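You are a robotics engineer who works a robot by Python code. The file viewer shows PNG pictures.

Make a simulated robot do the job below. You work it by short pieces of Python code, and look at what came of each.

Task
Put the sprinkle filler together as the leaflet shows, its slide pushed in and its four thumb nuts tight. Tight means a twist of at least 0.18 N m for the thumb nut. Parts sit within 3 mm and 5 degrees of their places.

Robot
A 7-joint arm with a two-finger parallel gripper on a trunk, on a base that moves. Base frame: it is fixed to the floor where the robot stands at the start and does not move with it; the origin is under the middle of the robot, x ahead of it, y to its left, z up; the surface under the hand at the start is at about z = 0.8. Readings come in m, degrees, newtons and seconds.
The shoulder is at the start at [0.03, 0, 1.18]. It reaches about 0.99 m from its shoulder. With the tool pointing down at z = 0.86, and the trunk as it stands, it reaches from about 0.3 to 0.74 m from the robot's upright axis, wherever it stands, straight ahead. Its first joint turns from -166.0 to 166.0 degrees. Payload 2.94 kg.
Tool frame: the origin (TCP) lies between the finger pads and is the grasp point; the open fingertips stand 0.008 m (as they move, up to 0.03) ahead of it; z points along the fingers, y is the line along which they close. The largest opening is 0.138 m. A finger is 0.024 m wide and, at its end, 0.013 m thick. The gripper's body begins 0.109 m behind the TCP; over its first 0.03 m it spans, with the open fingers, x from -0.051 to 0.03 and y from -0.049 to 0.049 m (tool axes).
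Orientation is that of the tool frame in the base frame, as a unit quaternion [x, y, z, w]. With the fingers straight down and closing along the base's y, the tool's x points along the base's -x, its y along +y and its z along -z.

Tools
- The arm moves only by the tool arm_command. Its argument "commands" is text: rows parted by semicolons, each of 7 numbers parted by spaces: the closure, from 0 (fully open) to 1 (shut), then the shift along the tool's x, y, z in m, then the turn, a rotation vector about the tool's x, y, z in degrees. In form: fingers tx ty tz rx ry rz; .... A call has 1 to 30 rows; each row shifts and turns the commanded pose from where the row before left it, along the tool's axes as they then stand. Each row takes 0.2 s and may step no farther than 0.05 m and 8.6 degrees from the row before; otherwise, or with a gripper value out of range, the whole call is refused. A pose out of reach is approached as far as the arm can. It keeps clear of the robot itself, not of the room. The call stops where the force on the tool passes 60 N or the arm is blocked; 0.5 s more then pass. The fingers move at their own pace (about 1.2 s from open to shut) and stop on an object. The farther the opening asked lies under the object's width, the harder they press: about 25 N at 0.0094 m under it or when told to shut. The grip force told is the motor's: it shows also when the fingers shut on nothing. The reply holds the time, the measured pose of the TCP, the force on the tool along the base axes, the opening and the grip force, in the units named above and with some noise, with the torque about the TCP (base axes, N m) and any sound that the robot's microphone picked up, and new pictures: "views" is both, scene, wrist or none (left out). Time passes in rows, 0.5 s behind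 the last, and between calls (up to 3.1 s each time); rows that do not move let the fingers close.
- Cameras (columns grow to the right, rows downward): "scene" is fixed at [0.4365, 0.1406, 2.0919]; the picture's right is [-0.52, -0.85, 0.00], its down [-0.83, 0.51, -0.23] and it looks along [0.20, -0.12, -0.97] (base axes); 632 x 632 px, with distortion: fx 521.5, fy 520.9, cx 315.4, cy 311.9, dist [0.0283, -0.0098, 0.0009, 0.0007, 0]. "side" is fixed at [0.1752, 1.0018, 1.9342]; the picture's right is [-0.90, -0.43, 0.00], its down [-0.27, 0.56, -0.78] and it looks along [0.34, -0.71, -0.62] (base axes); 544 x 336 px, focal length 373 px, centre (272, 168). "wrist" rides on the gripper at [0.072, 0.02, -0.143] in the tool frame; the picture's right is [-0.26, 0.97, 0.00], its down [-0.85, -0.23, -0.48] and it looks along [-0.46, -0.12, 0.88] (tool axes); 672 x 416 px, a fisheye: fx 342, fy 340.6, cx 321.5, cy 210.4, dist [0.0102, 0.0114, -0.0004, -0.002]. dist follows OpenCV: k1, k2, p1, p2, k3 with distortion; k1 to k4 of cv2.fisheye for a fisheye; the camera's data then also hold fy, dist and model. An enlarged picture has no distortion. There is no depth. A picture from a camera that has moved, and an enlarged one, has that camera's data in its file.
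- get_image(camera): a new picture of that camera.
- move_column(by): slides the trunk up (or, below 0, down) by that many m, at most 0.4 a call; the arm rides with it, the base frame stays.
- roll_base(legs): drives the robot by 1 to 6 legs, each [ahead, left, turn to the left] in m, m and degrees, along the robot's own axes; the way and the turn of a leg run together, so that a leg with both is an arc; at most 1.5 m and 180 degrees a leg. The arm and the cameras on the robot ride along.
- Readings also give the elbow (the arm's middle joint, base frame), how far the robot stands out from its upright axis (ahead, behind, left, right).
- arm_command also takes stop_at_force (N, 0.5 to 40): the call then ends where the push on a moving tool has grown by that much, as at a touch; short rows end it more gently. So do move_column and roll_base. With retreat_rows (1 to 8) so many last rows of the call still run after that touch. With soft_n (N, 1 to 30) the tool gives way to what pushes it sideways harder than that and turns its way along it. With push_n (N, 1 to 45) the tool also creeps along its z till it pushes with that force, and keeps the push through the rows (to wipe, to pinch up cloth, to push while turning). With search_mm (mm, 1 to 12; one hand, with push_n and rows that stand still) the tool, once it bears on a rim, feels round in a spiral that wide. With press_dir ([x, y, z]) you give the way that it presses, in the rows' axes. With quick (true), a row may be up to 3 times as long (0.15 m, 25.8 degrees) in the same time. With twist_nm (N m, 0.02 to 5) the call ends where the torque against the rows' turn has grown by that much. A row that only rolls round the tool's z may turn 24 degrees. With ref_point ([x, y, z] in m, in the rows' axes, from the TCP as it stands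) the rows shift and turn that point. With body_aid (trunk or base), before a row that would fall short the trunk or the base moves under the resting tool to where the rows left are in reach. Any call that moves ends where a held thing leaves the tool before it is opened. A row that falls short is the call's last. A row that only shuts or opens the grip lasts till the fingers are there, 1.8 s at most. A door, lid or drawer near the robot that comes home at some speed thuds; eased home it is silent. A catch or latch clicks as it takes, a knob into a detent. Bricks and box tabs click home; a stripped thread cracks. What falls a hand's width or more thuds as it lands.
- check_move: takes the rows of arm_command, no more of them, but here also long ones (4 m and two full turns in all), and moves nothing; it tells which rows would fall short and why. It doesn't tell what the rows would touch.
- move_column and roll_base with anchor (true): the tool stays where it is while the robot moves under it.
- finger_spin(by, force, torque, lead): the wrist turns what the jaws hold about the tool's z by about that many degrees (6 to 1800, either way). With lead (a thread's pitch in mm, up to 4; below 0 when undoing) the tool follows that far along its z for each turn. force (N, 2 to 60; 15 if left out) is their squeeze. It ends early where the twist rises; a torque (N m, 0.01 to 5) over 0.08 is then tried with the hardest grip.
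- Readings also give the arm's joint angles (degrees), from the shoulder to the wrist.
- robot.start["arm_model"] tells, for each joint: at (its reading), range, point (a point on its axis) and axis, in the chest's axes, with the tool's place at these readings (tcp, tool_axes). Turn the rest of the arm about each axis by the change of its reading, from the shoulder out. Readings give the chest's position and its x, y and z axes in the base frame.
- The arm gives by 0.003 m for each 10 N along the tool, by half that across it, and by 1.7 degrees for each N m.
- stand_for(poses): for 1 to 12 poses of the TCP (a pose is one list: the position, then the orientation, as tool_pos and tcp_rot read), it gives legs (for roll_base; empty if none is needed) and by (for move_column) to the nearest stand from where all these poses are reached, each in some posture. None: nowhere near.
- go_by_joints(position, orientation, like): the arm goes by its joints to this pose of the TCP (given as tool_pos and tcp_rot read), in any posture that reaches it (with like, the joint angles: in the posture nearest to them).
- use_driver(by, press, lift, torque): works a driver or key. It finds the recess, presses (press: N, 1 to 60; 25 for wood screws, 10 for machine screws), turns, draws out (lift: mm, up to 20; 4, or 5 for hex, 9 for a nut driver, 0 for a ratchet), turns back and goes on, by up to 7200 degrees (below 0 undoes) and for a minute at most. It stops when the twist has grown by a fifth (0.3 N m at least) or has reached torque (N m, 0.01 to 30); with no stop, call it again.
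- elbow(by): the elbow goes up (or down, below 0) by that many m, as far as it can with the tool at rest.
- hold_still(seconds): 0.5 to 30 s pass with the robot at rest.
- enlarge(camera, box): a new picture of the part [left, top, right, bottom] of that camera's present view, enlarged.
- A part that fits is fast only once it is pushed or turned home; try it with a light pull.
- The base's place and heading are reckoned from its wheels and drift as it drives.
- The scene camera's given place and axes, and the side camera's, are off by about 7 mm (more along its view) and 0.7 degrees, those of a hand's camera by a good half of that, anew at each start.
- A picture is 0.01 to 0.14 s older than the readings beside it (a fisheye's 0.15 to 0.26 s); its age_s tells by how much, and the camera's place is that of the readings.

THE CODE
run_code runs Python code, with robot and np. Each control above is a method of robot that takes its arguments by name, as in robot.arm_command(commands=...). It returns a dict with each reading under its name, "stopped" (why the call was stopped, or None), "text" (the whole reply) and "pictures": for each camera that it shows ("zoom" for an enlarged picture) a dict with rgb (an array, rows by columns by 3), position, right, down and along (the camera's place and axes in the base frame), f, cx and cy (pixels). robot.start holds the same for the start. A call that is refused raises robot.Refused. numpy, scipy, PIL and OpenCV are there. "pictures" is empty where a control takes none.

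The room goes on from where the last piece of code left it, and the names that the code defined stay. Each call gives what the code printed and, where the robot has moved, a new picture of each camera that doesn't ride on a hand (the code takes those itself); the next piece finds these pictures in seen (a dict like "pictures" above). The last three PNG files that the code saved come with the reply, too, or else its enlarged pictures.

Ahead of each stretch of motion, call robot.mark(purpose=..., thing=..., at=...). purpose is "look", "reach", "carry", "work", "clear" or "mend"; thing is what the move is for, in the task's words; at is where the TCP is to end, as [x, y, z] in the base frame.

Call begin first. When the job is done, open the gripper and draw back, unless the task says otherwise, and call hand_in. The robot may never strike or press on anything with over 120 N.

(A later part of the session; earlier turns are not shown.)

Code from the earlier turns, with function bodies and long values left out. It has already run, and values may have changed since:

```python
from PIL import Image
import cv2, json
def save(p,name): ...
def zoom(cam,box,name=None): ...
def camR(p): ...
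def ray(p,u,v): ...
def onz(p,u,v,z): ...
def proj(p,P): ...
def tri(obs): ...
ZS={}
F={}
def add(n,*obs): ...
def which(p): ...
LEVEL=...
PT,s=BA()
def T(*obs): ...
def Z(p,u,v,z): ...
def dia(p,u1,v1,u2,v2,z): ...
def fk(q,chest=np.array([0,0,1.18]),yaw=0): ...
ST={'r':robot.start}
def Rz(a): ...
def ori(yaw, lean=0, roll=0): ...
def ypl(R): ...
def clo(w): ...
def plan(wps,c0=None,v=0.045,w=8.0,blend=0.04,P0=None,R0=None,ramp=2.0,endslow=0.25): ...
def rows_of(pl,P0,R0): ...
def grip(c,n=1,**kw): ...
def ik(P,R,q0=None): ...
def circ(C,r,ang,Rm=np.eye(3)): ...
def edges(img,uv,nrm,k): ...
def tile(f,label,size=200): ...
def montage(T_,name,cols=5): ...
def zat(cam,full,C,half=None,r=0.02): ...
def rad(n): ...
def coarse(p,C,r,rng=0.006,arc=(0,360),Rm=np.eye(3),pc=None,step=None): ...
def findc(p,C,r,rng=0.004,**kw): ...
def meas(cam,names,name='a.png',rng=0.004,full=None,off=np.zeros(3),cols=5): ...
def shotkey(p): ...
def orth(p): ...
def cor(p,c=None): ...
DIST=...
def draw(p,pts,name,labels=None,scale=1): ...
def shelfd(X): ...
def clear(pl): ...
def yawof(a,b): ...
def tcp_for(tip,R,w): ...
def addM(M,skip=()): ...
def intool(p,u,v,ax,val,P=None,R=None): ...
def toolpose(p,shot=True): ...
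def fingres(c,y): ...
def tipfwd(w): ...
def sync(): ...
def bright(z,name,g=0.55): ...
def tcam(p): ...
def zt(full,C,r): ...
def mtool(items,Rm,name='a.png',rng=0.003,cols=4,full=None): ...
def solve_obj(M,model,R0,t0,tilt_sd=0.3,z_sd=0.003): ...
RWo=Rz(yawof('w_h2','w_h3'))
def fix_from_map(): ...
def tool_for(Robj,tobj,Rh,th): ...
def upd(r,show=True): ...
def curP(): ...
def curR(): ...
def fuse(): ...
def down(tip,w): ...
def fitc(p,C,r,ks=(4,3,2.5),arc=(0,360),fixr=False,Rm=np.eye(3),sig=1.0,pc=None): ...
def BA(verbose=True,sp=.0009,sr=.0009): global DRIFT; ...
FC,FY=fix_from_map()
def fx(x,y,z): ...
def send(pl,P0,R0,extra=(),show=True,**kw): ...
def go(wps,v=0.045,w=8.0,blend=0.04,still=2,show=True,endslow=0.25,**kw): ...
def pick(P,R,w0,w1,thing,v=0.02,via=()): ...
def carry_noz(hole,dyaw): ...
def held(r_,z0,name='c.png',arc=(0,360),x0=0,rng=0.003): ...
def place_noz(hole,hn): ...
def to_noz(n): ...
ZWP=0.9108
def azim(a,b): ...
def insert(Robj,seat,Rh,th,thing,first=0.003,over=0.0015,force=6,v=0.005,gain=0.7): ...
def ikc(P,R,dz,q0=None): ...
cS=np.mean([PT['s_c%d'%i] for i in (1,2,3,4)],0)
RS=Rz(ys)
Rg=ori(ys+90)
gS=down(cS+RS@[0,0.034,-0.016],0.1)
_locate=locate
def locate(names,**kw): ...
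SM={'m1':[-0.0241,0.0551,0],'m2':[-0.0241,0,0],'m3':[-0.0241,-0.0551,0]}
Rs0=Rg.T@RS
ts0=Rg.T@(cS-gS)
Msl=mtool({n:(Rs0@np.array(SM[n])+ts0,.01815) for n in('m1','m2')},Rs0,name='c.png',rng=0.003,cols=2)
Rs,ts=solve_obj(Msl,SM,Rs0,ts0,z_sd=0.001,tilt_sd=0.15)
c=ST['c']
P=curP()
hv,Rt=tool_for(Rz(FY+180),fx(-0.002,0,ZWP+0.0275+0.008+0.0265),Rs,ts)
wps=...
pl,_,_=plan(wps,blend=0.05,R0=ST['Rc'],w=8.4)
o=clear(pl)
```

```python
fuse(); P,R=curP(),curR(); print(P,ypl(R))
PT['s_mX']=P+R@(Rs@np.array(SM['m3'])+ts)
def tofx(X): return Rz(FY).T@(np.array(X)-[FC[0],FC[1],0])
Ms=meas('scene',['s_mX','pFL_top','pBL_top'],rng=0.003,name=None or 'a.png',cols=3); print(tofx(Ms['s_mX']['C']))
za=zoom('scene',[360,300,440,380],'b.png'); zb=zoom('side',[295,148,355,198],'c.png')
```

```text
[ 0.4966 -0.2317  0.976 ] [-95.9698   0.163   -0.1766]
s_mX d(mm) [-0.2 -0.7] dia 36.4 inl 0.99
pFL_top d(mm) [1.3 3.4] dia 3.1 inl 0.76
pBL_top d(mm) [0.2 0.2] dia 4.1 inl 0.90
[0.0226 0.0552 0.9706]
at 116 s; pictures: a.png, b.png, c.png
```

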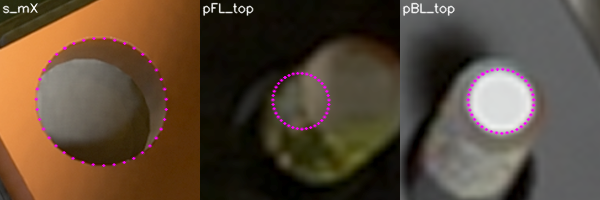

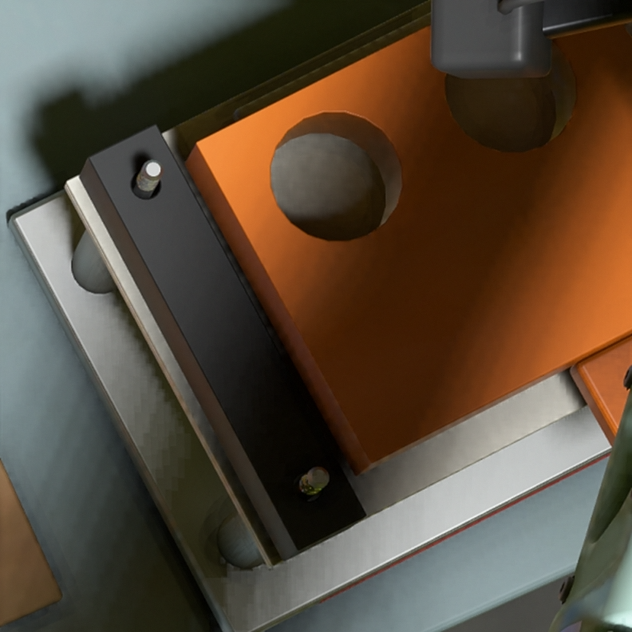

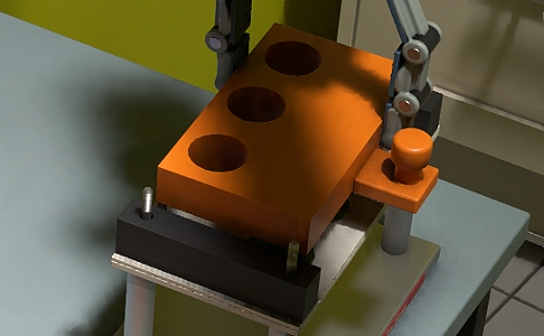

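```python
zs_=0.9706
print('slide top',tofx(Z(za,198,142,zs_)),tofx(Z(za,371,463,zs_)),'bottom',tofx(Z(za,185,160,zs_-.0265)),tofx(Z(za,357,476,zs_-.0265)))
zr_=ZWP+0.0275
print('rail inner',tofx(Z(za,155,125,zr_)),tofx(Z(za,367,516,zr_)),'outer',tofx(Z(za,89,157,zr_)),tofx(Z(za,298,553,zr_)))
print('tri',tofx(T((za,198,142),(zb,158,166))[0]),tofx(T((za,371,463),(zb,310,219))[0]),tofx(T((za,89,157),(zb,117,217))[0]))
# right rail, from the picture taken when it was in view
print(tofx(Z(seen['scene'],0,0,zr_)) if False else '')
```

```text
slide top [0.0481 0.0847 0.9706] [-0.0518  0.0849  0.9706] bottom [0.0487 0.0847 0.9441] [-0.0521  0.0845  0.9441]
rail inner [0.0623 0.0863 0.9383] [-0.063   0.0862  0.9383] outer [0.0625 0.1076 0.9383] [-0.0634  0.1083  0.9383]
tri [0.0481 0.0847 0.9709] [-0.0518  0.0854  0.9729] [0.0622 0.1082 0.9415]
at 116 s; pictures: none, as the robot has not moved
```

```python
P=curP(); c=ST['c']; Rc=ST['Rc']
Pb=P+Rz(FY)@[0,0.0004,0]; Pb[2]=P[2]-(0.9706-(ZWP+0.0265))
robot.mark(purpose='carry',thing='slide',at=list(Pb))
r=go([(Pb-[0,0,0.002],Rc,c)],v=0.005,still=0,stop_at_force=6,endslow=0.5); print(Pb)
za=zoom('scene',[360,300,440,380],'b.png'); zb=zoom('side',[295,152,355,202],'c.png')
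```

```text
t 117.9 pos [ 0.4947 -0.2311  0.9445] ypl [-95.84   0.17  -0.15] F [-1.0, 0.5, 1.9] T [0.0, -0.13, 0.07] open 0.1 gf 25.6 stop None
   q [35.2, 26.9, -11.2, 91.1, 5.5, 62.5, 39.6] chest z 1.0418 {'joints allow': [170.0, -260.0]}
[ 0.4966 -0.2313  0.9427]
at 118 s; pictures: scene, side, b.png, c.png
```

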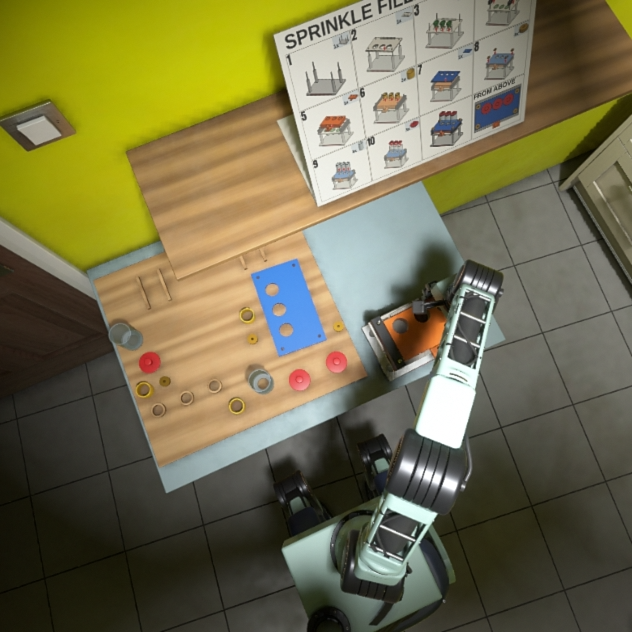

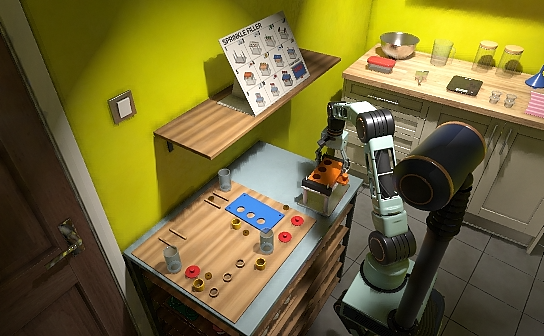

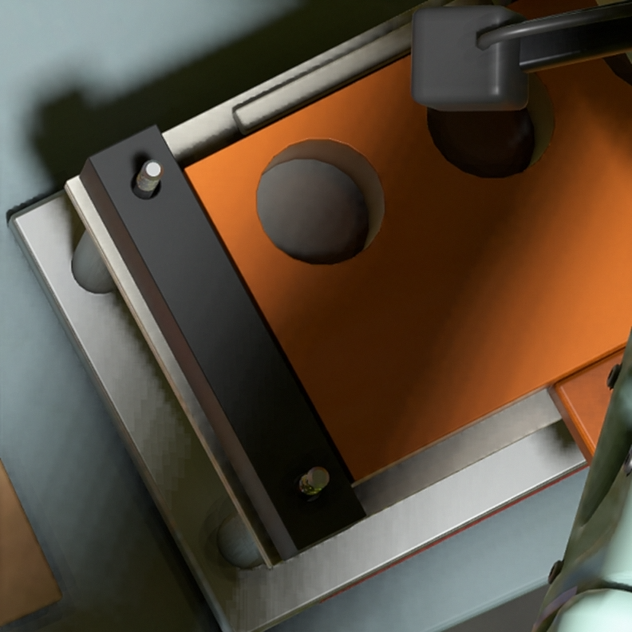

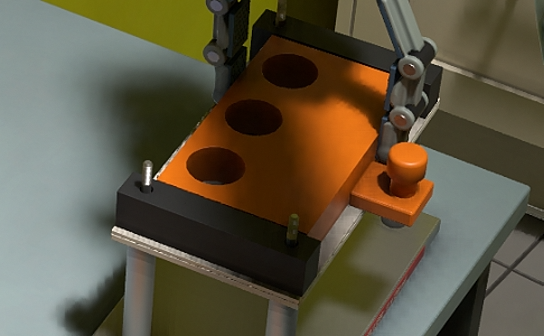

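```python
P=curP(); Rc=ST['Rc']; ex=Rz(FY)[:,0]
robot.mark(purpose='work',thing='slide',at=list(P+ex*0.004))
pl=[(P+ex*d+[0,0,0.0007],Rc,c) for d in np.arange(1,8)*0.001]
r=send(pl,P,Rc,stop_at_force=5)
PT['s_mX']=fx(0.0241,0.055,ZWP+0.0265)
Ms=meas('scene',['s_mX','pBL_top'],rng=0.003,name='a.png',cols=2); print(tofx(Ms['s_mX']['C']))
za=zoom('scene',[360,300,440,380],'b.png')
```

```text
t 119.1 pos [ 0.495  -0.2322  0.9444] ypl [-95.91   0.17  -0.15] F [0.3, 0.0, 0.4] T [-0.08, -0.14, 0.02] open 0.1 gf 24.7 stop stopped in row 3: the force on the tool changed by as much as was asked; the commanded pose now lies on the row's line, as far along as the tool got
   q [35.0, 26.9, -11.2, 91.1, 5.4, 62.5, 39.8] chest z 1.0417 {'joints allow': [170.0, -260.0], 'stopped in r': "the force on the tool changed by as much as was asked; the commanded pose now lies on the row's line, as far along as the tool got"}
s_mX d(mm) [-1.3  0.1] dia 36.5 inl 0.99
pBL_top d(mm) [0.2 0.2] dia 4.1 inl 0.92
[0.0228 0.055  0.9373]
at 119 s; pictures: scene, side, a.png, b.png
```

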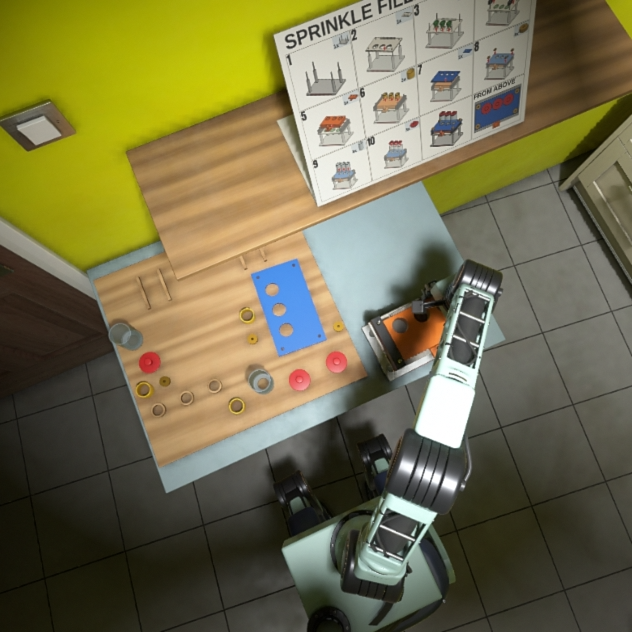

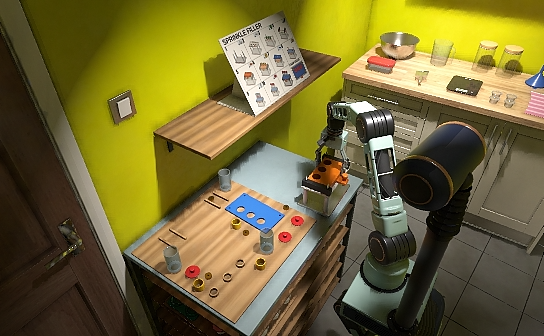

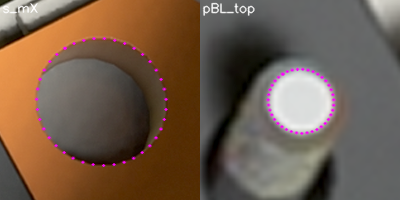

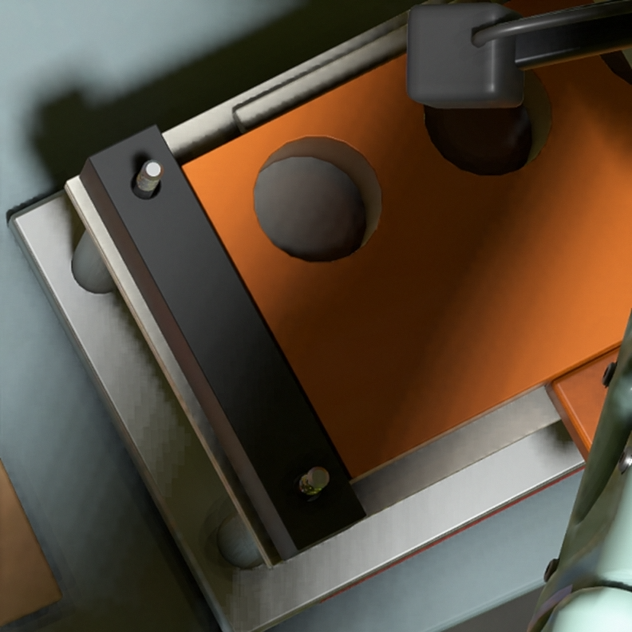

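```python
zc=zoom('scene',[380,300,415,335]); bright(zc,'a.png',0.7)
print('rib',tofx(Z(za,232,108,ZWP+0.006)),tofx(Z(za,241,131,ZWP+0.006)),'plate back edge',tofx(Z(za,163,133,ZWP)),tofx(Z(za,400,12,ZWP)))
print('slide back',tofx(Z(za,182,165,ZWP+.0265)),tofx(Z(za,405,54,ZWP+.0265)),'front',tofx(Z(za,351,481,ZWP+.0265)),tofx(Z(za,625,341,ZWP+.0265)))
for u,v in((147,172),(154,187),(406,67),(411,82)): print(RWo.T@(Z(ZS['a'],u,v,PT['w_h2'][2]+0.006)-(PT['w_h1']+PT['w_h3'])/2))
```

```text
rib [0.0598 0.0595 0.9168] [0.0526 0.0604 0.9168] plate back edge [0.063  0.0797 0.9108] [0.0639 0.0002 0.9108]
slide back [0.0487 0.0848 0.9373] [0.0487 0.0122 0.9373] front [-0.0523  0.0852  0.9373] [-0.0521 -0.003   0.9373]
[0.0586 0.0599 0.006 ]
[0.0509 0.0593 0.006 ]
[ 0.0588 -0.0604  0.006 ]
[ 0.0514 -0.06    0.006 ]
at 119 s; pictures: a.png
```

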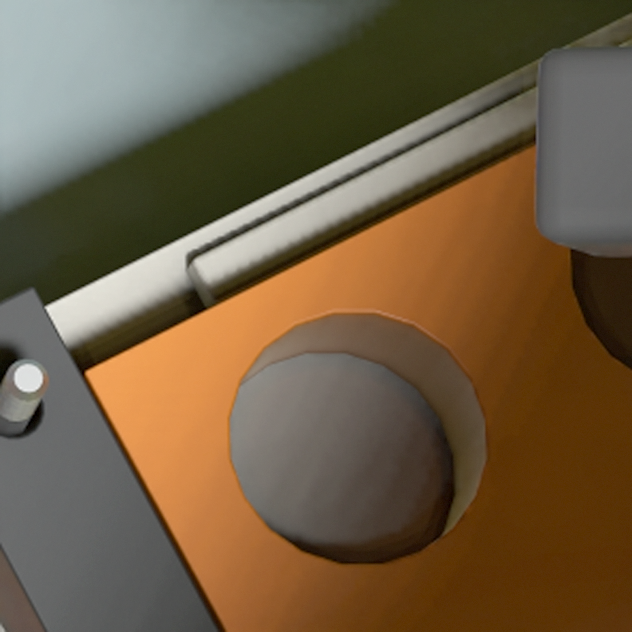

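```python
P=curP(); Rc=ST['Rc']
robot.mark(purpose='work',thing='slide',at=list(P+ex*0.003))
pl=[(P+ex*d,Rc,c) for d in (0.001,0.002,0.003,0.0036)]
r=send(pl,P,Rc,['%.4f 0 0 0 0 0 0'%c]*2,stop_at_force=12)
Ms=meas('scene',['s_mX','pBL_top'],rng=0.003,name='a.png',cols=2); print(tofx(Ms['s_mX']['C']))
za=zoom('scene',[360,300,440,380],'b.png')
```

```text
t 120.4 pos [ 0.4984 -0.2341  0.9461] ypl [-95.91   0.33  -0.15] F [-3.2, -0.4, 3.0] T [0.17, 0.04, -0.01] open 0.1 gf 24.7 stop None
   q [34.9, 27.3, -11.2, 90.5, 5.5, 62.6, 40.1] chest z 1.0418 {'mean force': [-2.27, 0.58, 2.4], 'joints allow': [170.0, -260.0]}
s_mX d(mm) [ 1.7 -0.8] dia 36.5 inl 0.97
pBL_top d(mm) [0.2 0.2] dia 4.1 inl 0.90
[0.0259 0.0544 0.9373]
at 120 s; pictures: scene, side, a.png, b.png
```

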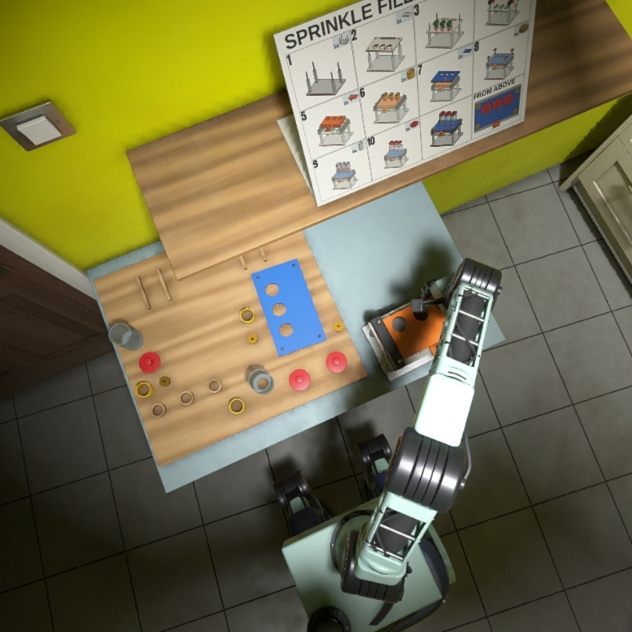

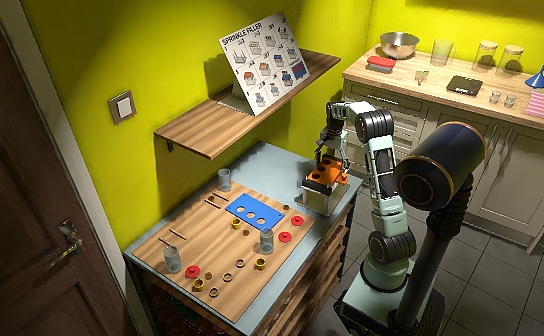

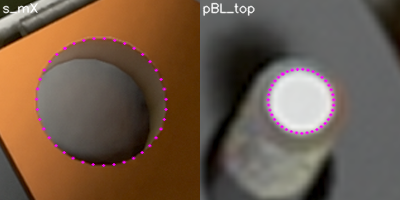

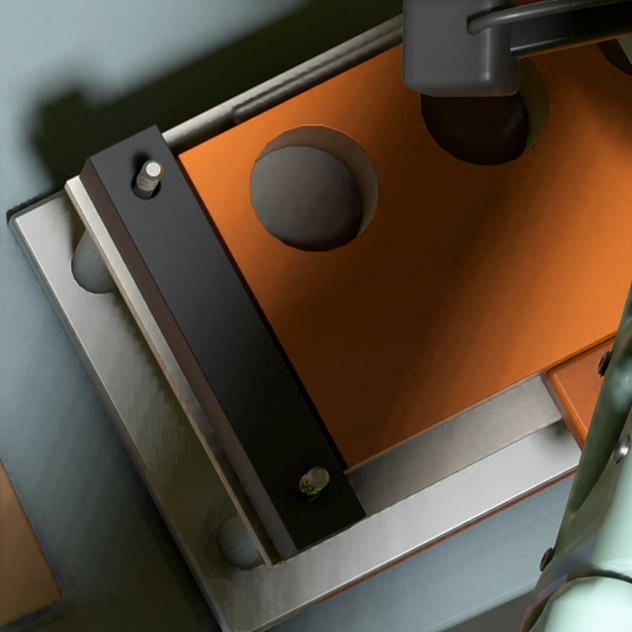

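```python
P=curP()
robot.mark(purpose='clear',thing='slide',at=list(np.r_[P[:2],1.01]))
r=grip(clo(0.116),1)
Rb=ori(-45); hv=down(PT['bushC']+[0,0,0.03],0.05); c=clo(0.05)
robot.mark(purpose='reach',thing='bush',at=list(hv))
r=go([(np.r_[P[:2],1.01],ST['Rc'],clo(0.116)),([0.52,0.0,1.02],ori(-70),clo(0.08)),(np.r_[hv[:2],0.985],Rb,c),(hv,Rb,c)],blend=0.05)
ZSL=ZWP+0.0265
for n,y in(('L',.0544),('M',-.0006),('R',-.0556)): PT['s_m'+n]=fx(0.0259,y,ZSL)
Ms=meas('scene',['s_mL','s_mM','s_mR','pFL_top','pBL_top','pFR_top','pBR_top'],rng=0.002,name='b.png',cols=7)
for n in 'LMR': print(tofx(Ms['s_m'+n]['C'])); PT['s_m'+n]=Ms['s_m'+n]['C']
M=locate(['bushC','bushA','nutB','b_m3','b_h4','bushB','nutC'],cols=7)
zoom('scene',[355,265,495,405],'c.png')
```

```text
t 121.5 pos [ 0.4984 -0.234   0.9461] ypl [-95.91   0.33  -0.15] F [0.5, -0.2, 0.4] T [0.03, 0.03, 0.01] open 0.1157 gf 0.1 stop None
   q [34.9, 27.2, -11.2, 90.6, 5.5, 62.6, 40.1] chest z 1.0417 {'mean force': [-0.15, 0.33, 0.17], 'joints allow': [170.0, -260.0]}
t 125.3 pos [0.5846 0.2652 0.8904] ypl [-45.18   0.11   0.04] F [0.1, -0.7, 0.6] T [-0.02, 0.0, -0.02] open 0.0499 gf 0.1 stop None
   q [-6.9, 17.4, 16.2, 116.2, -6.6, 47.0, 63.6] chest z 1.0417 {'mean force': [-0.12, 0.02, -0.58], 'joints allow': [120.0, -280.0]}
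s_mL d(mm) [-0.2 -0. ] dia 36.5 inl 0.96
s_mM d(mm) [-0.  -0.4] dia 36.5 inl 0.99
s_mR d(mm) [ 0.1 -0.7] dia 36.5 inl 1.00
pFL_top d(mm) [0.1 0.3] dia 4.1 inl 1.00
pBL_top d(mm) [0.2 0.2] dia 4.1 inl 0.93
pFR_top d(mm) [-0.  -0.2] dia 4.1 inl 1.00
pBR_top d(mm) [ 0.1 -0.2] dia 4.1 inl 1.00
[0.0257 0.0544 0.9373]
[ 0.0259 -0.001   0.9373]
[ 0.0261 -0.0563  0.9373]
bushC d(mm) [ 1.  -0.9] dia 34.9 inl 0.93
nutB d(mm) [ 0.8 -1.2] dia 6.7 inl 0.97
b_h4 d(mm) [ 0.7 -1.2] dia 8.2 inl 0.99
bushB d(mm) [ 1.  -1.1] dia 35.3 inl 0.88
nutC d(mm) [ 1.2 -1. ] dia 6.7 inl 1.00
  located with ['bushC', 'nutB', 'b_h4', 'bushB', 'nutC'] shift [-0.9  0.9 -0.1] rot [0.01 0.   0.04] res [0.6 0.3 0.4 0.3 0.4] -> [0.5836 0.2669 0.891 ] [-45.19   0.13   0.11]
at 125 s; pictures: scene, side, b.png, a.png, c.png
```

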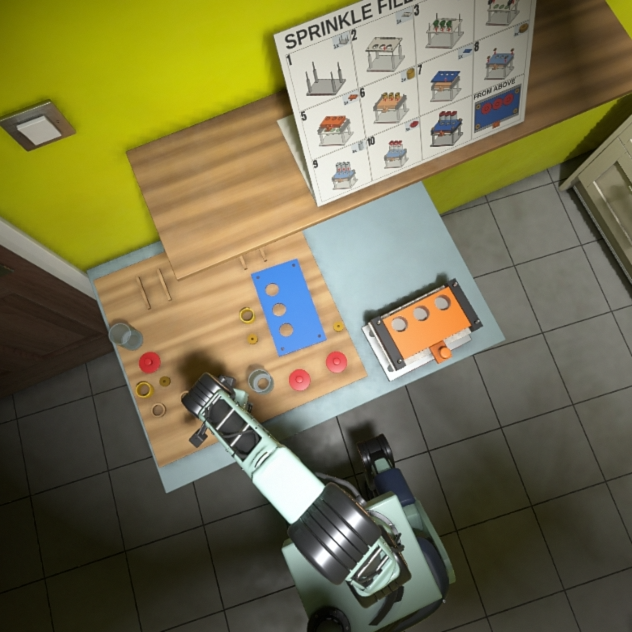

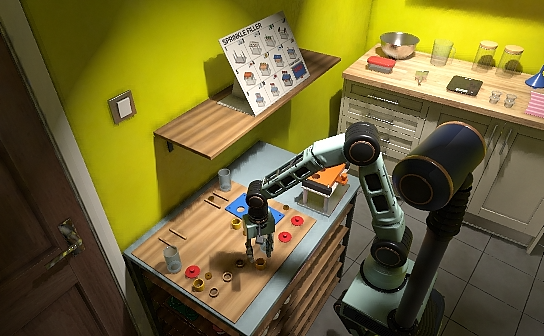

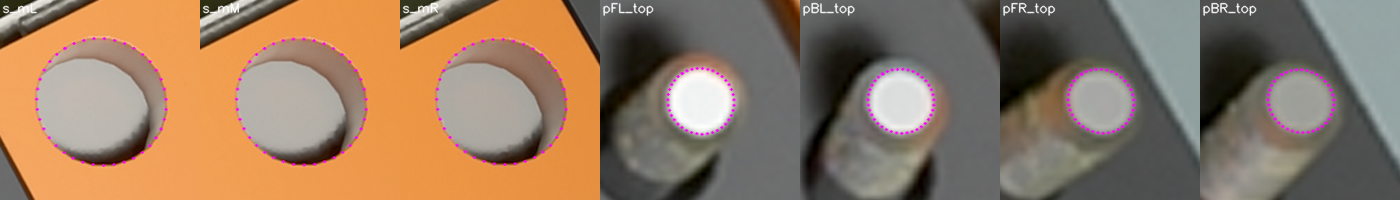

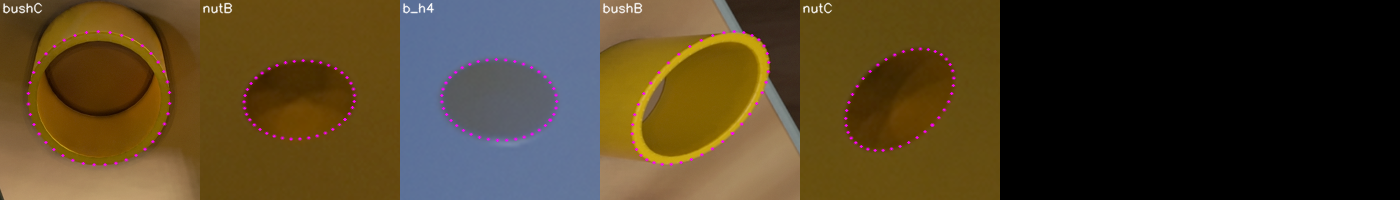

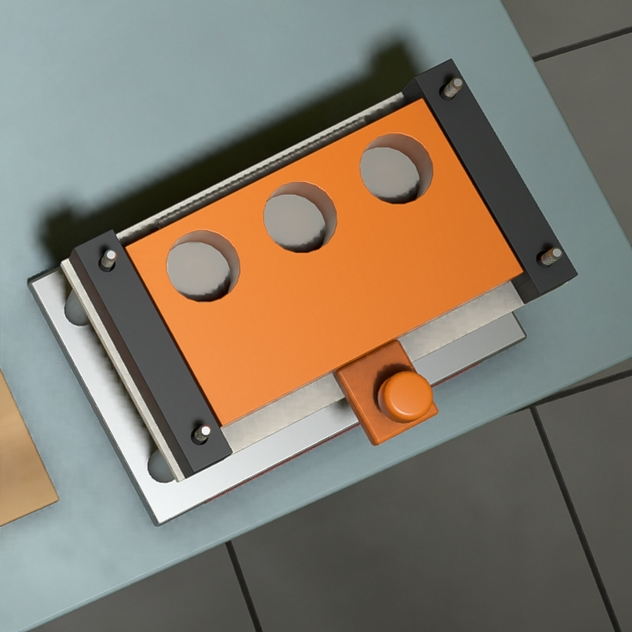

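```python
g=down(PT['bushC']-[0,0,0.009],0.035)
r=pick(g,Rb,0.05,0.018,'bush')
assert 0.032<r['opening']<0.038
def carry_bush(hole,R,tb,pre=None):
    c=ST['c']; P=curP(); hv=PT[hole]+[0,0,0.0267+0.007]-R@tb
    robot.mark(purpose='carry',thing='bush',at=list(hv))
    pre=[(np.r_[P[:2],0.975],ST['Rc'],c)] if pre is None else pre
    return go(pre+[(np.r_[hv[0]+0.02,hv[1]+0.10,1.035],R,c),(np.r_[hv[:2],1.035],R,c),(hv,R,c)],blend=0.05,endslow=0.12)
r=carry_bush('s_mR',ori(FY-10),np.array([0,0,0.021]))
save(robot.get_image(camera='wrist')['pictures']['wrist'],'b.png')
M=locate(['s_mL','s_mM','pFL_top','pFR_top','pBL_top','pBR_top'])
hb,m=held(0.0175,0.021); print(hb,m['C'],'offset',curP()+curR()@hb-PT['s_mR'])
```

```text
t 127.5 pos [0.5849 0.265  0.8565] ypl [-45.18   0.11   0.04] F [0.4, -0.2, 0.6] T [0.01, 0.03, -0.01] open 0.0349 gf 25.0 stop None
   q [-7.8, 21.0, 15.2, 117.8, -8.1, 42.0, 64.9] chest z 1.0417 {'mean force': [-0.12, 0.16, -0.08], 'joints allow': [170.0, -280.0]}
t 131.6 pos [ 0.5225 -0.257   0.9904] ypl [-15.87   0.1    0.13] F [-0.7, -0.2, 0.2] T [0.0, -0.02, 0.01] open 0.0349 gf 24.9 stop None
   q [41.2, 30.0, -2.8, 77.6, 1.7, 72.5, -36.7] chest z 1.0417 {'mean force': [0.61, 0.28, -0.08], 'joints allow': [240.0, -150.0]}
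s_mL d(mm) [0.5 2.5] dia 36.9 inl 0.88
s_mM d(mm) [0.5 2.1] dia 36.8 inl 0.75
pFR_top d(mm) [-0.5  1.1] dia 4.0 inl 1.00
pBL_top d(mm) [0.2 1.7] dia 4.0 inl 0.94
pBR_top d(mm) [-3.1 -2.9] dia 3.1 inl 0.51
  located with ['s_mL', 's_mM', 'pFR_top', 'pBL_top'] shift [ 0.2 -1.7 -1.1] rot [ 0.   -0.01  0.02] res [1.6 1.4 1.  2.5] -> [ 0.5223 -0.258   0.9904] [-15.91   0.11   0.24]
rim d(mm) [0.9 0. ] dia 34.6 inl 0.72
[ 0.0001 -0.0002  0.023 ] [0.0009 0.     0.021 ] offset [ 0.0007 -0.0012  0.0301]
at 132 s; pictures: scene, side, b.png, a.png, c.png
```

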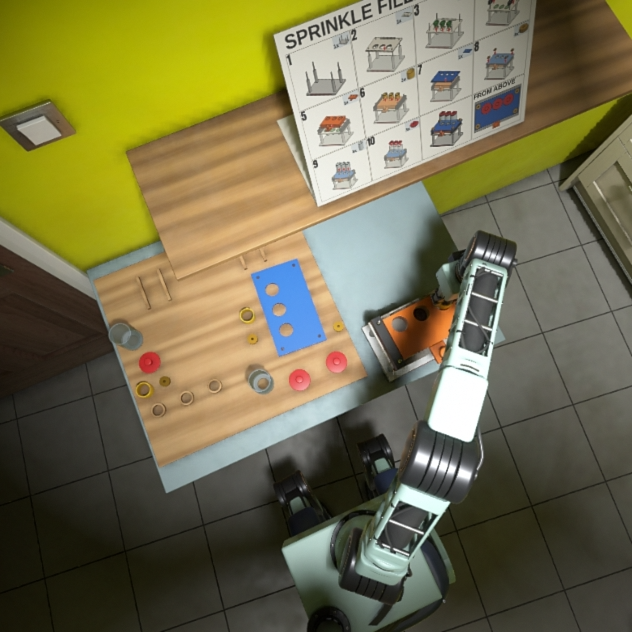

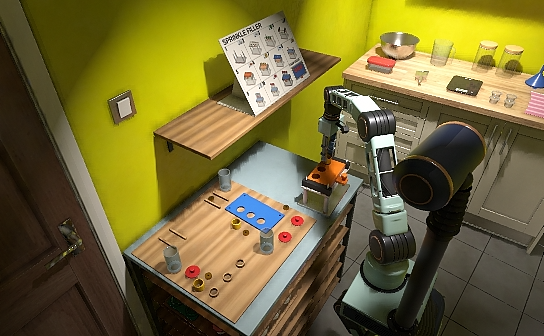

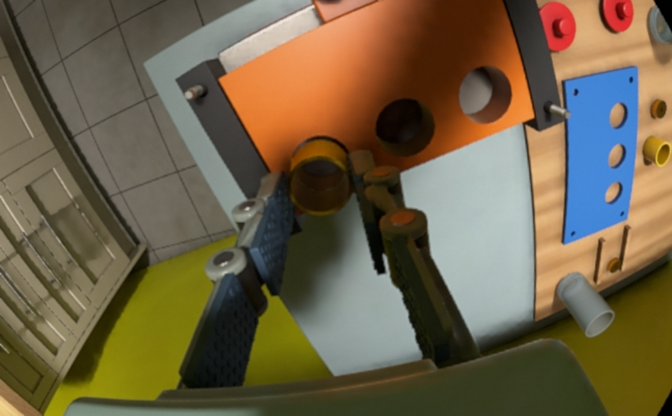

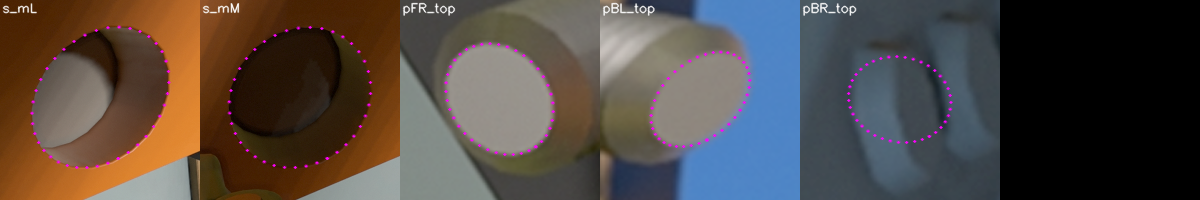

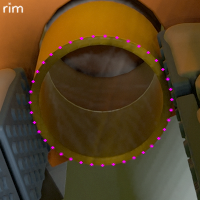

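```python
for n in('s_mL','s_mM','s_mR','pFL_top','pBL_top','pFR_top','pBR_top'):
    F[n]=[o for o in F.get(n,[]) if which(o[0])!='scene']+[(Ms[n]['p'],*Ms[n]['uv'])]
Mx=locate(['s_mL','s_mM','pFR_top','pBL_top','b_h1','b_h2','b_h3','b_h4','b_m2','bushA'],cols=5)
addM({n:f for n,f in Mx.items() if f['inl']>0.7})
Md=meas('side',['s_mL','s_mM'],rng=0.003,name='b.png',cols=2); addM({n:f for n,f in Md.items() if f['inl']>0.7})
LEVEL.append(['s_mL','s_mM','s_mR']); DIST.append((('s_mL','s_mM'),('s_m1','s_m2'))); DIST.append((('s_mR','s_mM'),('s_m3','s_m2')))
SD=BA(); FC,FY=fix_from_map(); ZT=PT['pFL_top'][2]
for n in('s_mL','s_mM','s_mR','pFL_top','pBL_top','pFR_top','pBR_top','pFL_sh'): print(n,tofx(PT[n]))
ST['est']=toolpose(Mx['s_mL']['p']); print(curP())
bright(zoom('wrist',[270,120,370,220]),'c.png')
```

```text
s_mL d(mm) [0.5 2.5] dia 36.9 inl 0.86
s_mM d(mm) [0.5 2.1] dia 36.8 inl 0.76
pFR_top d(mm) [-0.5  1.1] dia 4.0 inl 1.00
pBL_top d(mm) [0.2 1.7] dia 4.0 inl 0.94
b_h1 d(mm) [-0.7  0.6] dia 7.7 inl 1.00
b_h2 d(mm) [-0.6  0.8] dia 7.8 inl 1.00
b_h3 d(mm) [-0.4  0.9] dia 7.9 inl 1.00
b_h4 d(mm) [-0.6  0.5] dia 7.3 inl 1.00
b_m2 d(mm) [-0.6  0.7] dia 34.3 inl 0.99
  located with ['s_mL', 's_mM', 'pFR_top', 'pBL_top', 'b_h1', 'b_h2', 'b_h3', 'b_h4', 'b_m2'] shift [ 0.  -1.8 -0.8] rot [ 0.17 -0.08  0.03] res [2.8 2.1 1.4 0.7 0.2 0.4 0.7 0.7 0.3] -> [ 0.5222 -0.2581  0.9907] [-15.89   0.14   0.42]
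s_mL d(mm) [ 1.4 -2.8] dia 36.0 inl 0.94
s_mM d(mm) [ 1.4 -2.9] dia 36.3 inl 1.00
wrist corr [ 0.0013 -0.001   0.0003 -0.0015 -0.0043 -0.0014] sd [0.0002 0.0003 0.0009 0.0012 0.0012 0.0011] drift [-0.0025  0.0005 -0.0078] rms 0.45197429521928356
  shot [0.8028 0.3387 1.0079] [-1.   0.9  4.2 -0.3  0.   0.3]
  shot [0.8129 0.3399 0.9454] [ 0.6 -0.2  0.4  0.3 -0.2 -0.2]
  shot [0.494  0.089  1.2592] [ 0.3  1.5 -0.4 -0.1  0.4  0.2]
  shot [ 0.3564 -0.0374  1.2591] [0.  0.1 0.4 0.6 0.  0. ]
  shot [0.5817 0.3085 1.0503] [-0.6  0.4  0.1 -0.1 -0.2  0.7]
  shot [ 0.4572 -0.2177  1.1354] [ 0.2 -0.8 -0.8 -0.1  0.   0.4]
  shot [ 0.3562 -0.1607  1.0998] [-1.1  0.4  1.  -0.1 -0.2 -1.5]
worst [('w_n2', 2, 1.7), ('w_n2', 3, 1.6), ('bushC', 5, 1.3), ('b_c1', 0, 1.0), ('lidA_k', 0, 1.0), ('lidA_k', 1, 1.0)]
s_mL [0.0254 0.0547 0.9404]
s_mM [ 0.0256 -0.0004  0.9404]
s_mR [ 0.0258 -0.0554  0.9404]
pFL_top [-0.048   0.0972  0.962 ]
pBL_top [0.0481 0.0972 0.962 ]
pFR_top [-0.0481 -0.097   0.9619]
pBR_top [ 0.0481 -0.0972  0.962 ]
pFL_sh [-0.0481  0.0971  0.9042]
[ 0.5221 -0.2564  0.9917]
at 132 s; pictures: a.png, b.png, c.png
```

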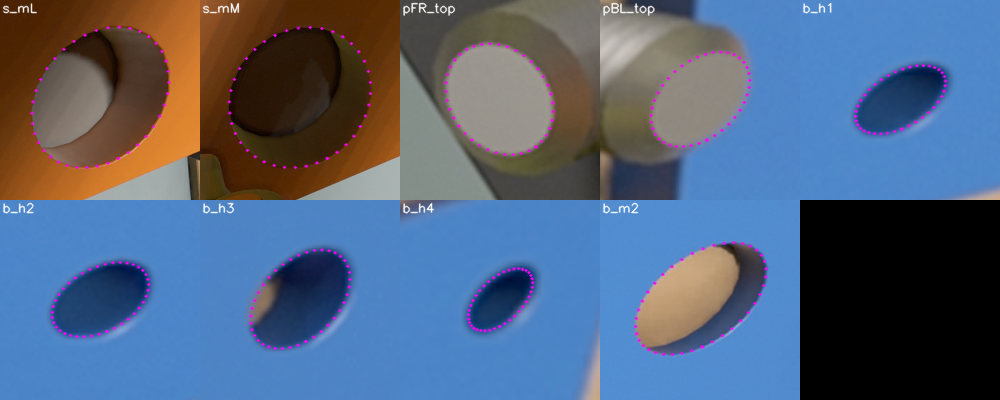

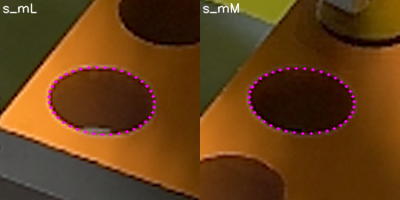

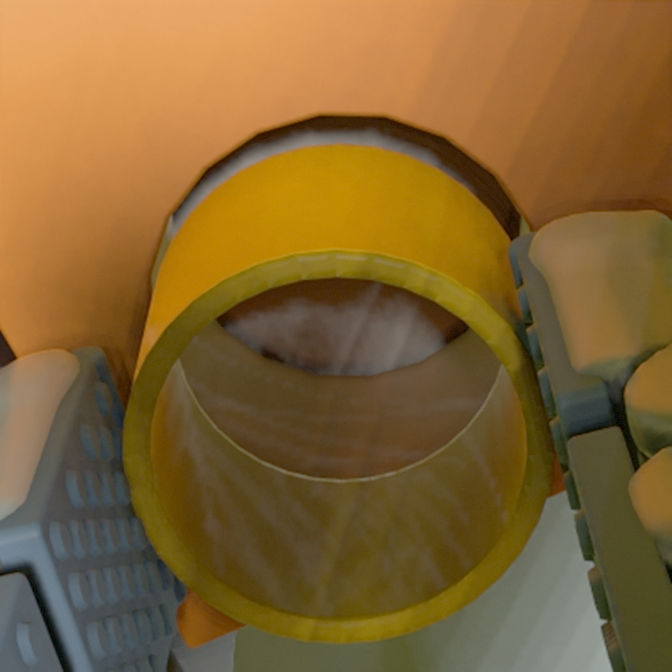

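```python
ZSL=PT['s_mL'][2]; ZWP=FC[2]+0.008; HBU=0.0275
def arcs(hole,zb,x0=0.0008,rb=0.0175,rh=0.01815,name='c.png',Rm=np.eye(3),cb=None,arc=(-50,80)):
    """near arcs of the held part's foot and of the hole, in the tool frame"""
    P,R=curP(),curR(); ch=R.T@(PT[hole]-P); cb=np.array([x0,0,zb]) if cb is None else cb
    full=robot.get_image(camera='wrist')['pictures']['wrist']; z=zt(full,cb,max(rb,rh)+0.003); pc=tcam(z)
    fb=fitc(z,cb,rb,ks=(6,4,3),arc=arc,fixr=True,pc=pc,Rm=Rm); fh=fitc(z,ch,rh,ks=(6,4,3),arc=arc,fixr=True,pc=pc,Rm=Rm)
    im=(255*(z['rgb']/255.)**0.6).astype(np.uint8)
    for f,col in((fb,(255,0,255)),(fh,(0,255,255))):
        for q in f['ring']: cv2.circle(im,tuple(np.round(q*16).astype(int)),24,col,-1,cv2.LINE_AA,4)
    Image.fromarray(im).save(name)
    print('  foot',fb['C'],'inl %.2f'%fb['inl'],'hole',fh['C'],'inl %.2f'%fh['inl'],'hole by map',ch)
    return fb['C'],fh['C'],ch
cb,chm,ch=arcs('s_mR',0.021+HBU)
```

```text
foot [0.0007 0.0002 0.0485] inl 0.97 hole [0.0017 0.0009 0.0513] inl 0.92 hole by map [0.0016 0.0009 0.0513]
at 132 s; pictures: c.png
```

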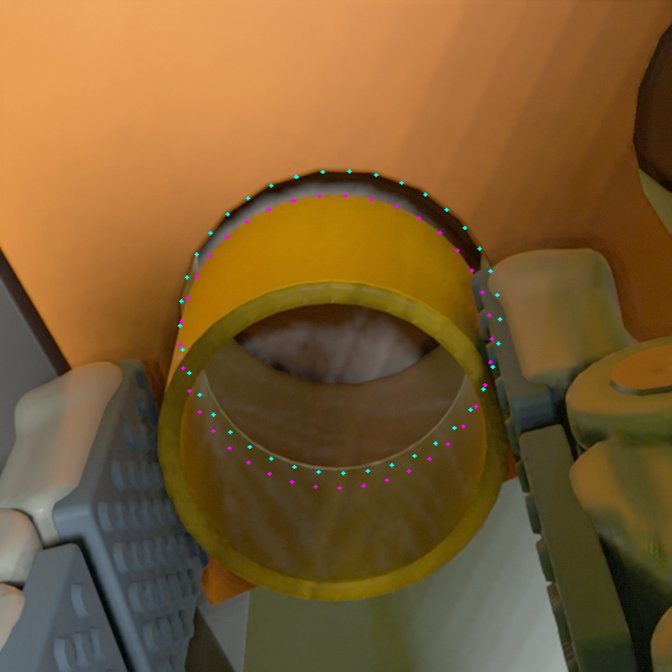

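```python
def nudge(d,n=2,still=2,**kw):
    """small shift, in tool axes"""
    P=curP(); R=curR(); Rc=ST['Rc']; c=ST['c']; D=Rc@np.array(d)
    r=send([(P+D*(i+1)/n,Rc,c) for i in range(n)],P,Rc,['%.4f 0 0 0 0 0 0'%c]*still,**kw); return r
robot.mark(purpose='carry',thing='bush',at=list(curP()+[0,0,-0.021]))
nudge([chm[0]-cb[0],chm[1]-cb[1],0.0012])
M=locate(['s_mL','s_mM','pFR_top','pBL_top','b_h3'],name=None)
cb,chm,ch=arcs('s_mR',0.021+HBU)
```

```text
t 132.5 pos [ 0.5213 -0.2563  0.99  ] ypl [-15.87   0.1    0.13] F [0.0, 0.3, 0.1] T [-0.01, 0.01, 0.02] open 0.0349 gf 24.8 stop None
   q [41.2, 29.8, -2.7, 78.1, 1.7, 72.2, -36.6] chest z 1.0417 {'mean force': [-0.39, 0.07, 0.02], 'joints allow': [240.0, -150.0]}
s_mL d(mm) [ 0.2 -0.2] dia 36.3 inl 0.89
s_mM d(mm) [ 0.3 -0.1] dia 36.2 inl 0.75
pFR_top d(mm) [ 0.3 -0.4] dia 4.0 inl 1.00
pBL_top d(mm) [ 0.3 -0. ] dia 4.0 inl 0.90
b_h3 d(mm) [-0.4 -0.5] dia 7.9 inl 1.00
  located with ['s_mL', 's_mM', 'pFR_top', 'pBL_top', 'b_h3'] shift [-0.3  0.2 -0.2] rot [ 0.03 -0.04 -0.03] res [0.1 0.2 0.3 0.5 1.1] -> [ 0.5217 -0.2551  0.9907] [-15.96   0.13   0.23]
  foot [0.0008 0.0002 0.0485] inl 0.96 hole [ 0.0009 -0.0001  0.0503] inl 0.94 hole by map [ 0.0009 -0.0001  0.0503]
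at 133 s; pictures: scene, side, c.png
```

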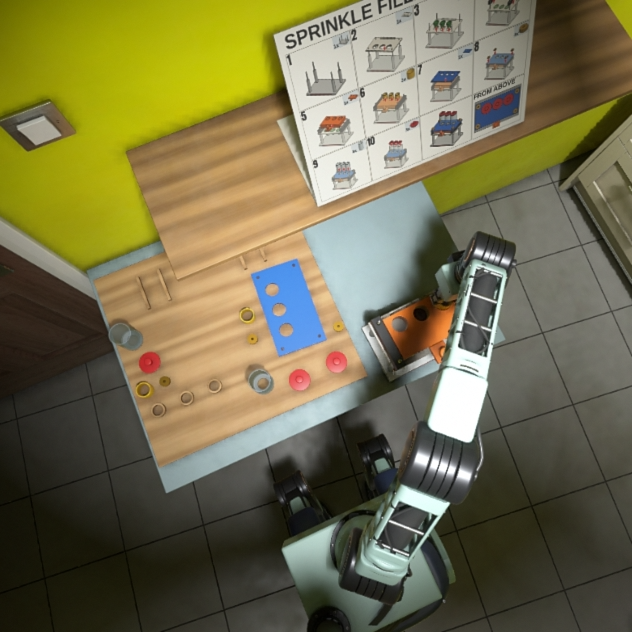

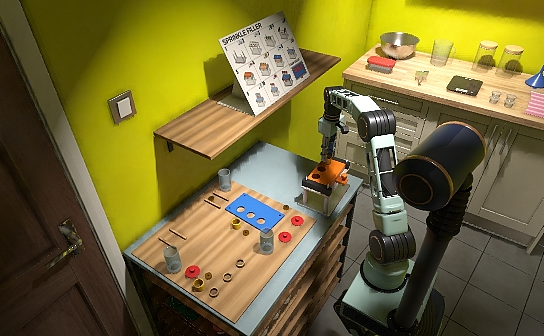

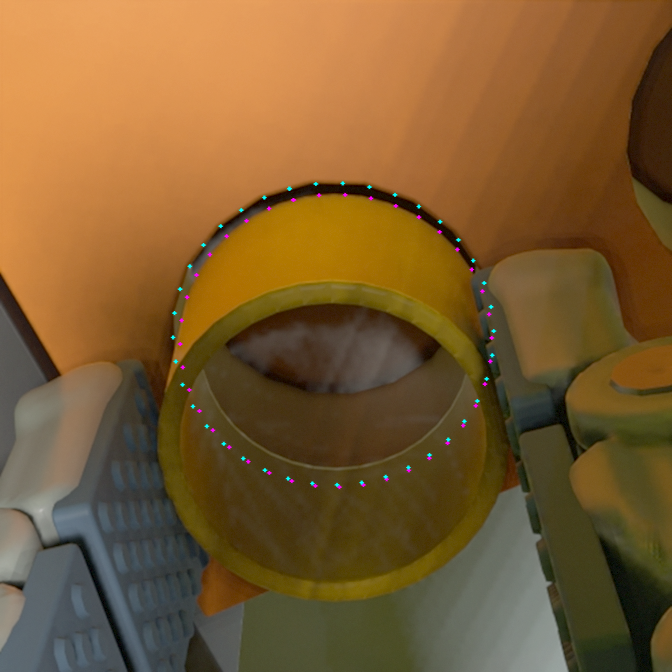

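```python
def sink(d,force=4,dxy=(0,0)):
    P=curP(); Rc=ST['Rc']; c=ST['c']; z0=P[2]
    zs=[0.001,0.0025,0.0045]+list(np.linspace(0.0045,d,int(np.ceil((d-0.0045)/0.004))+1)[1:])
    o=Rc@np.array([dxy[0],dxy[1],0]); o[2]=0
    r=send([(P+o-[0,0,z],Rc,c) for z in zs],P,Rc,stop_at_force=force); print('  sank mm',round((z0-curP()[2])*1000,1),'of',round(d*1000,1)); return r,z0-curP()[2]
r,dz=sink(ch[2]-0.0298-0.001,dxy=(0,-0.0002))
if dz>0.012:
    robot.mark(purpose='clear',thing='bush',at=list(curP())); r=grip(clo(0.05),2)
bright(zoom('wrist',[240,120,420,260]),'c.png')
```

```text
t 134.4 pos [ 0.5211 -0.2554  0.9711] ypl [-15.87   0.21   0.15] F [0.4, 0.2, 1.1] T [0.0, 0.0, 0.0] open 0.0349 gf 25.2 stop None
   q [41.1, 30.4, -2.8, 80.3, 1.7, 69.2, -36.7] chest z 1.0417 {'joints allow': [240.0, -170.0]}
  sank mm 19.6 of 19.5
t 135.1 pos [ 0.521  -0.2558  0.9708] ypl [-15.87   0.1    0.13] F [-1.6, 1.3, 2.0] T [-0.02, -0.02, -0.02] open 0.0504 gf 0.1 stop None
   q [41.1, 30.5, -2.8, 80.3, 1.7, 69.2, -36.7] chest z 1.0417 {'mean force': [-0.03, 0.79, 2.24], 'joints allow': [240.0, -170.0]}
at 135 s; pictures: scene, side, c.png
```

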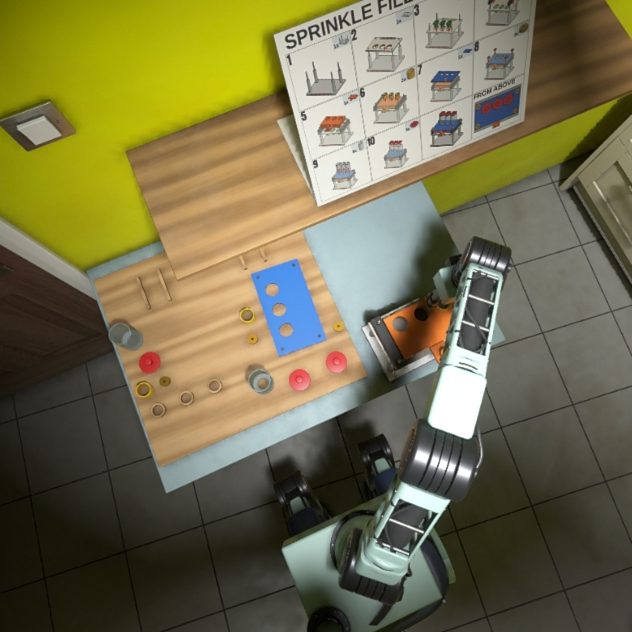

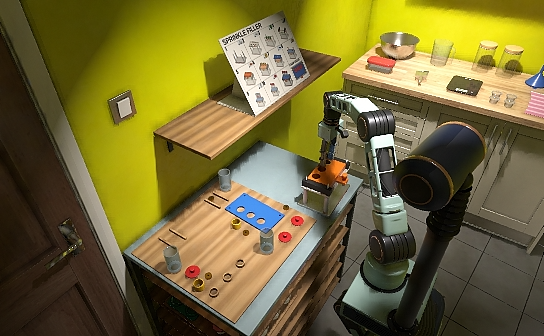

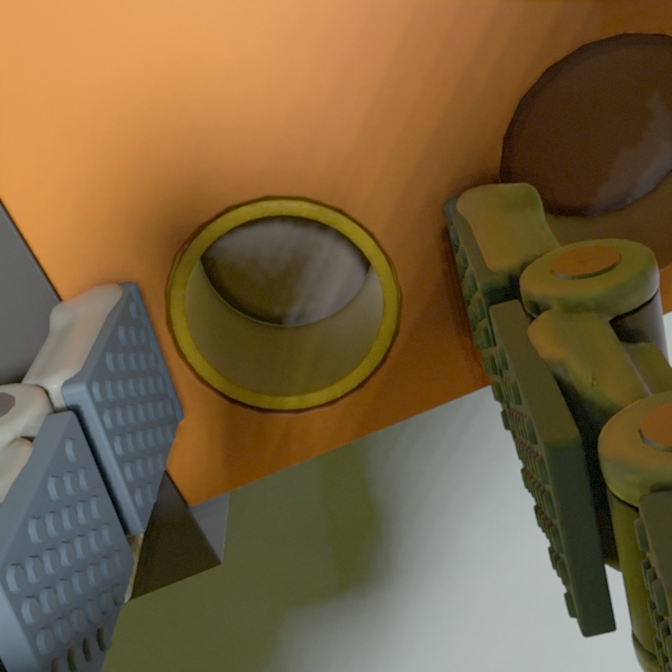

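```python
fuse(); P=curP(); Rb=ori(10); hv=down(PT['bushB']+[0,0,0.03],0.05); c=clo(0.05)
robot.mark(purpose='reach',thing='bush',at=list(hv))
r=go([(np.r_[P[:2],1.025],ST['Rc'],c),([0.55,-0.04,1.025],ori(-5),c),(np.r_[hv[:2],0.95],Rb,c),(hv,Rb,c)],blend=0.05,endslow=0.15)
M=locate(['bushB','nutC','lidC_k','nutB','bushA'])
```

```text
t 139.8 pos [0.7332 0.4345 0.8935] ypl [10.1  -0.22  0.13] F [0.5, -0.6, 0.1] T [0.02, 0.0, 0.04] open 0.0504 gf 0.0 stop None
   q [-22.5, 46.3, 19.4, 68.0, -14.8, 68.1, 23.4] chest z 1.0414 {'mean force': [-0.1, 0.24, -0.19], 'joints allow': [170.0, -220.0]}
bushB d(mm) [-0.6 -1.2] dia 34.9 inl 0.89
nutC d(mm) [-0.4 -1.1] dia 6.7 inl 0.79
lidC_k d(mm) [-0.7 -1.4] dia 17.6 inl 0.47
  located with ['bushB', 'nutC'] shift [0.4 1.1 0.3] rot [ 0.01 -0.   -0.  ] res [0.6 0.4] -> [0.7334 0.4361 0.8944] [ 9.98 -0.19  0.14]
at 140 s; pictures: scene, side, a.png
```

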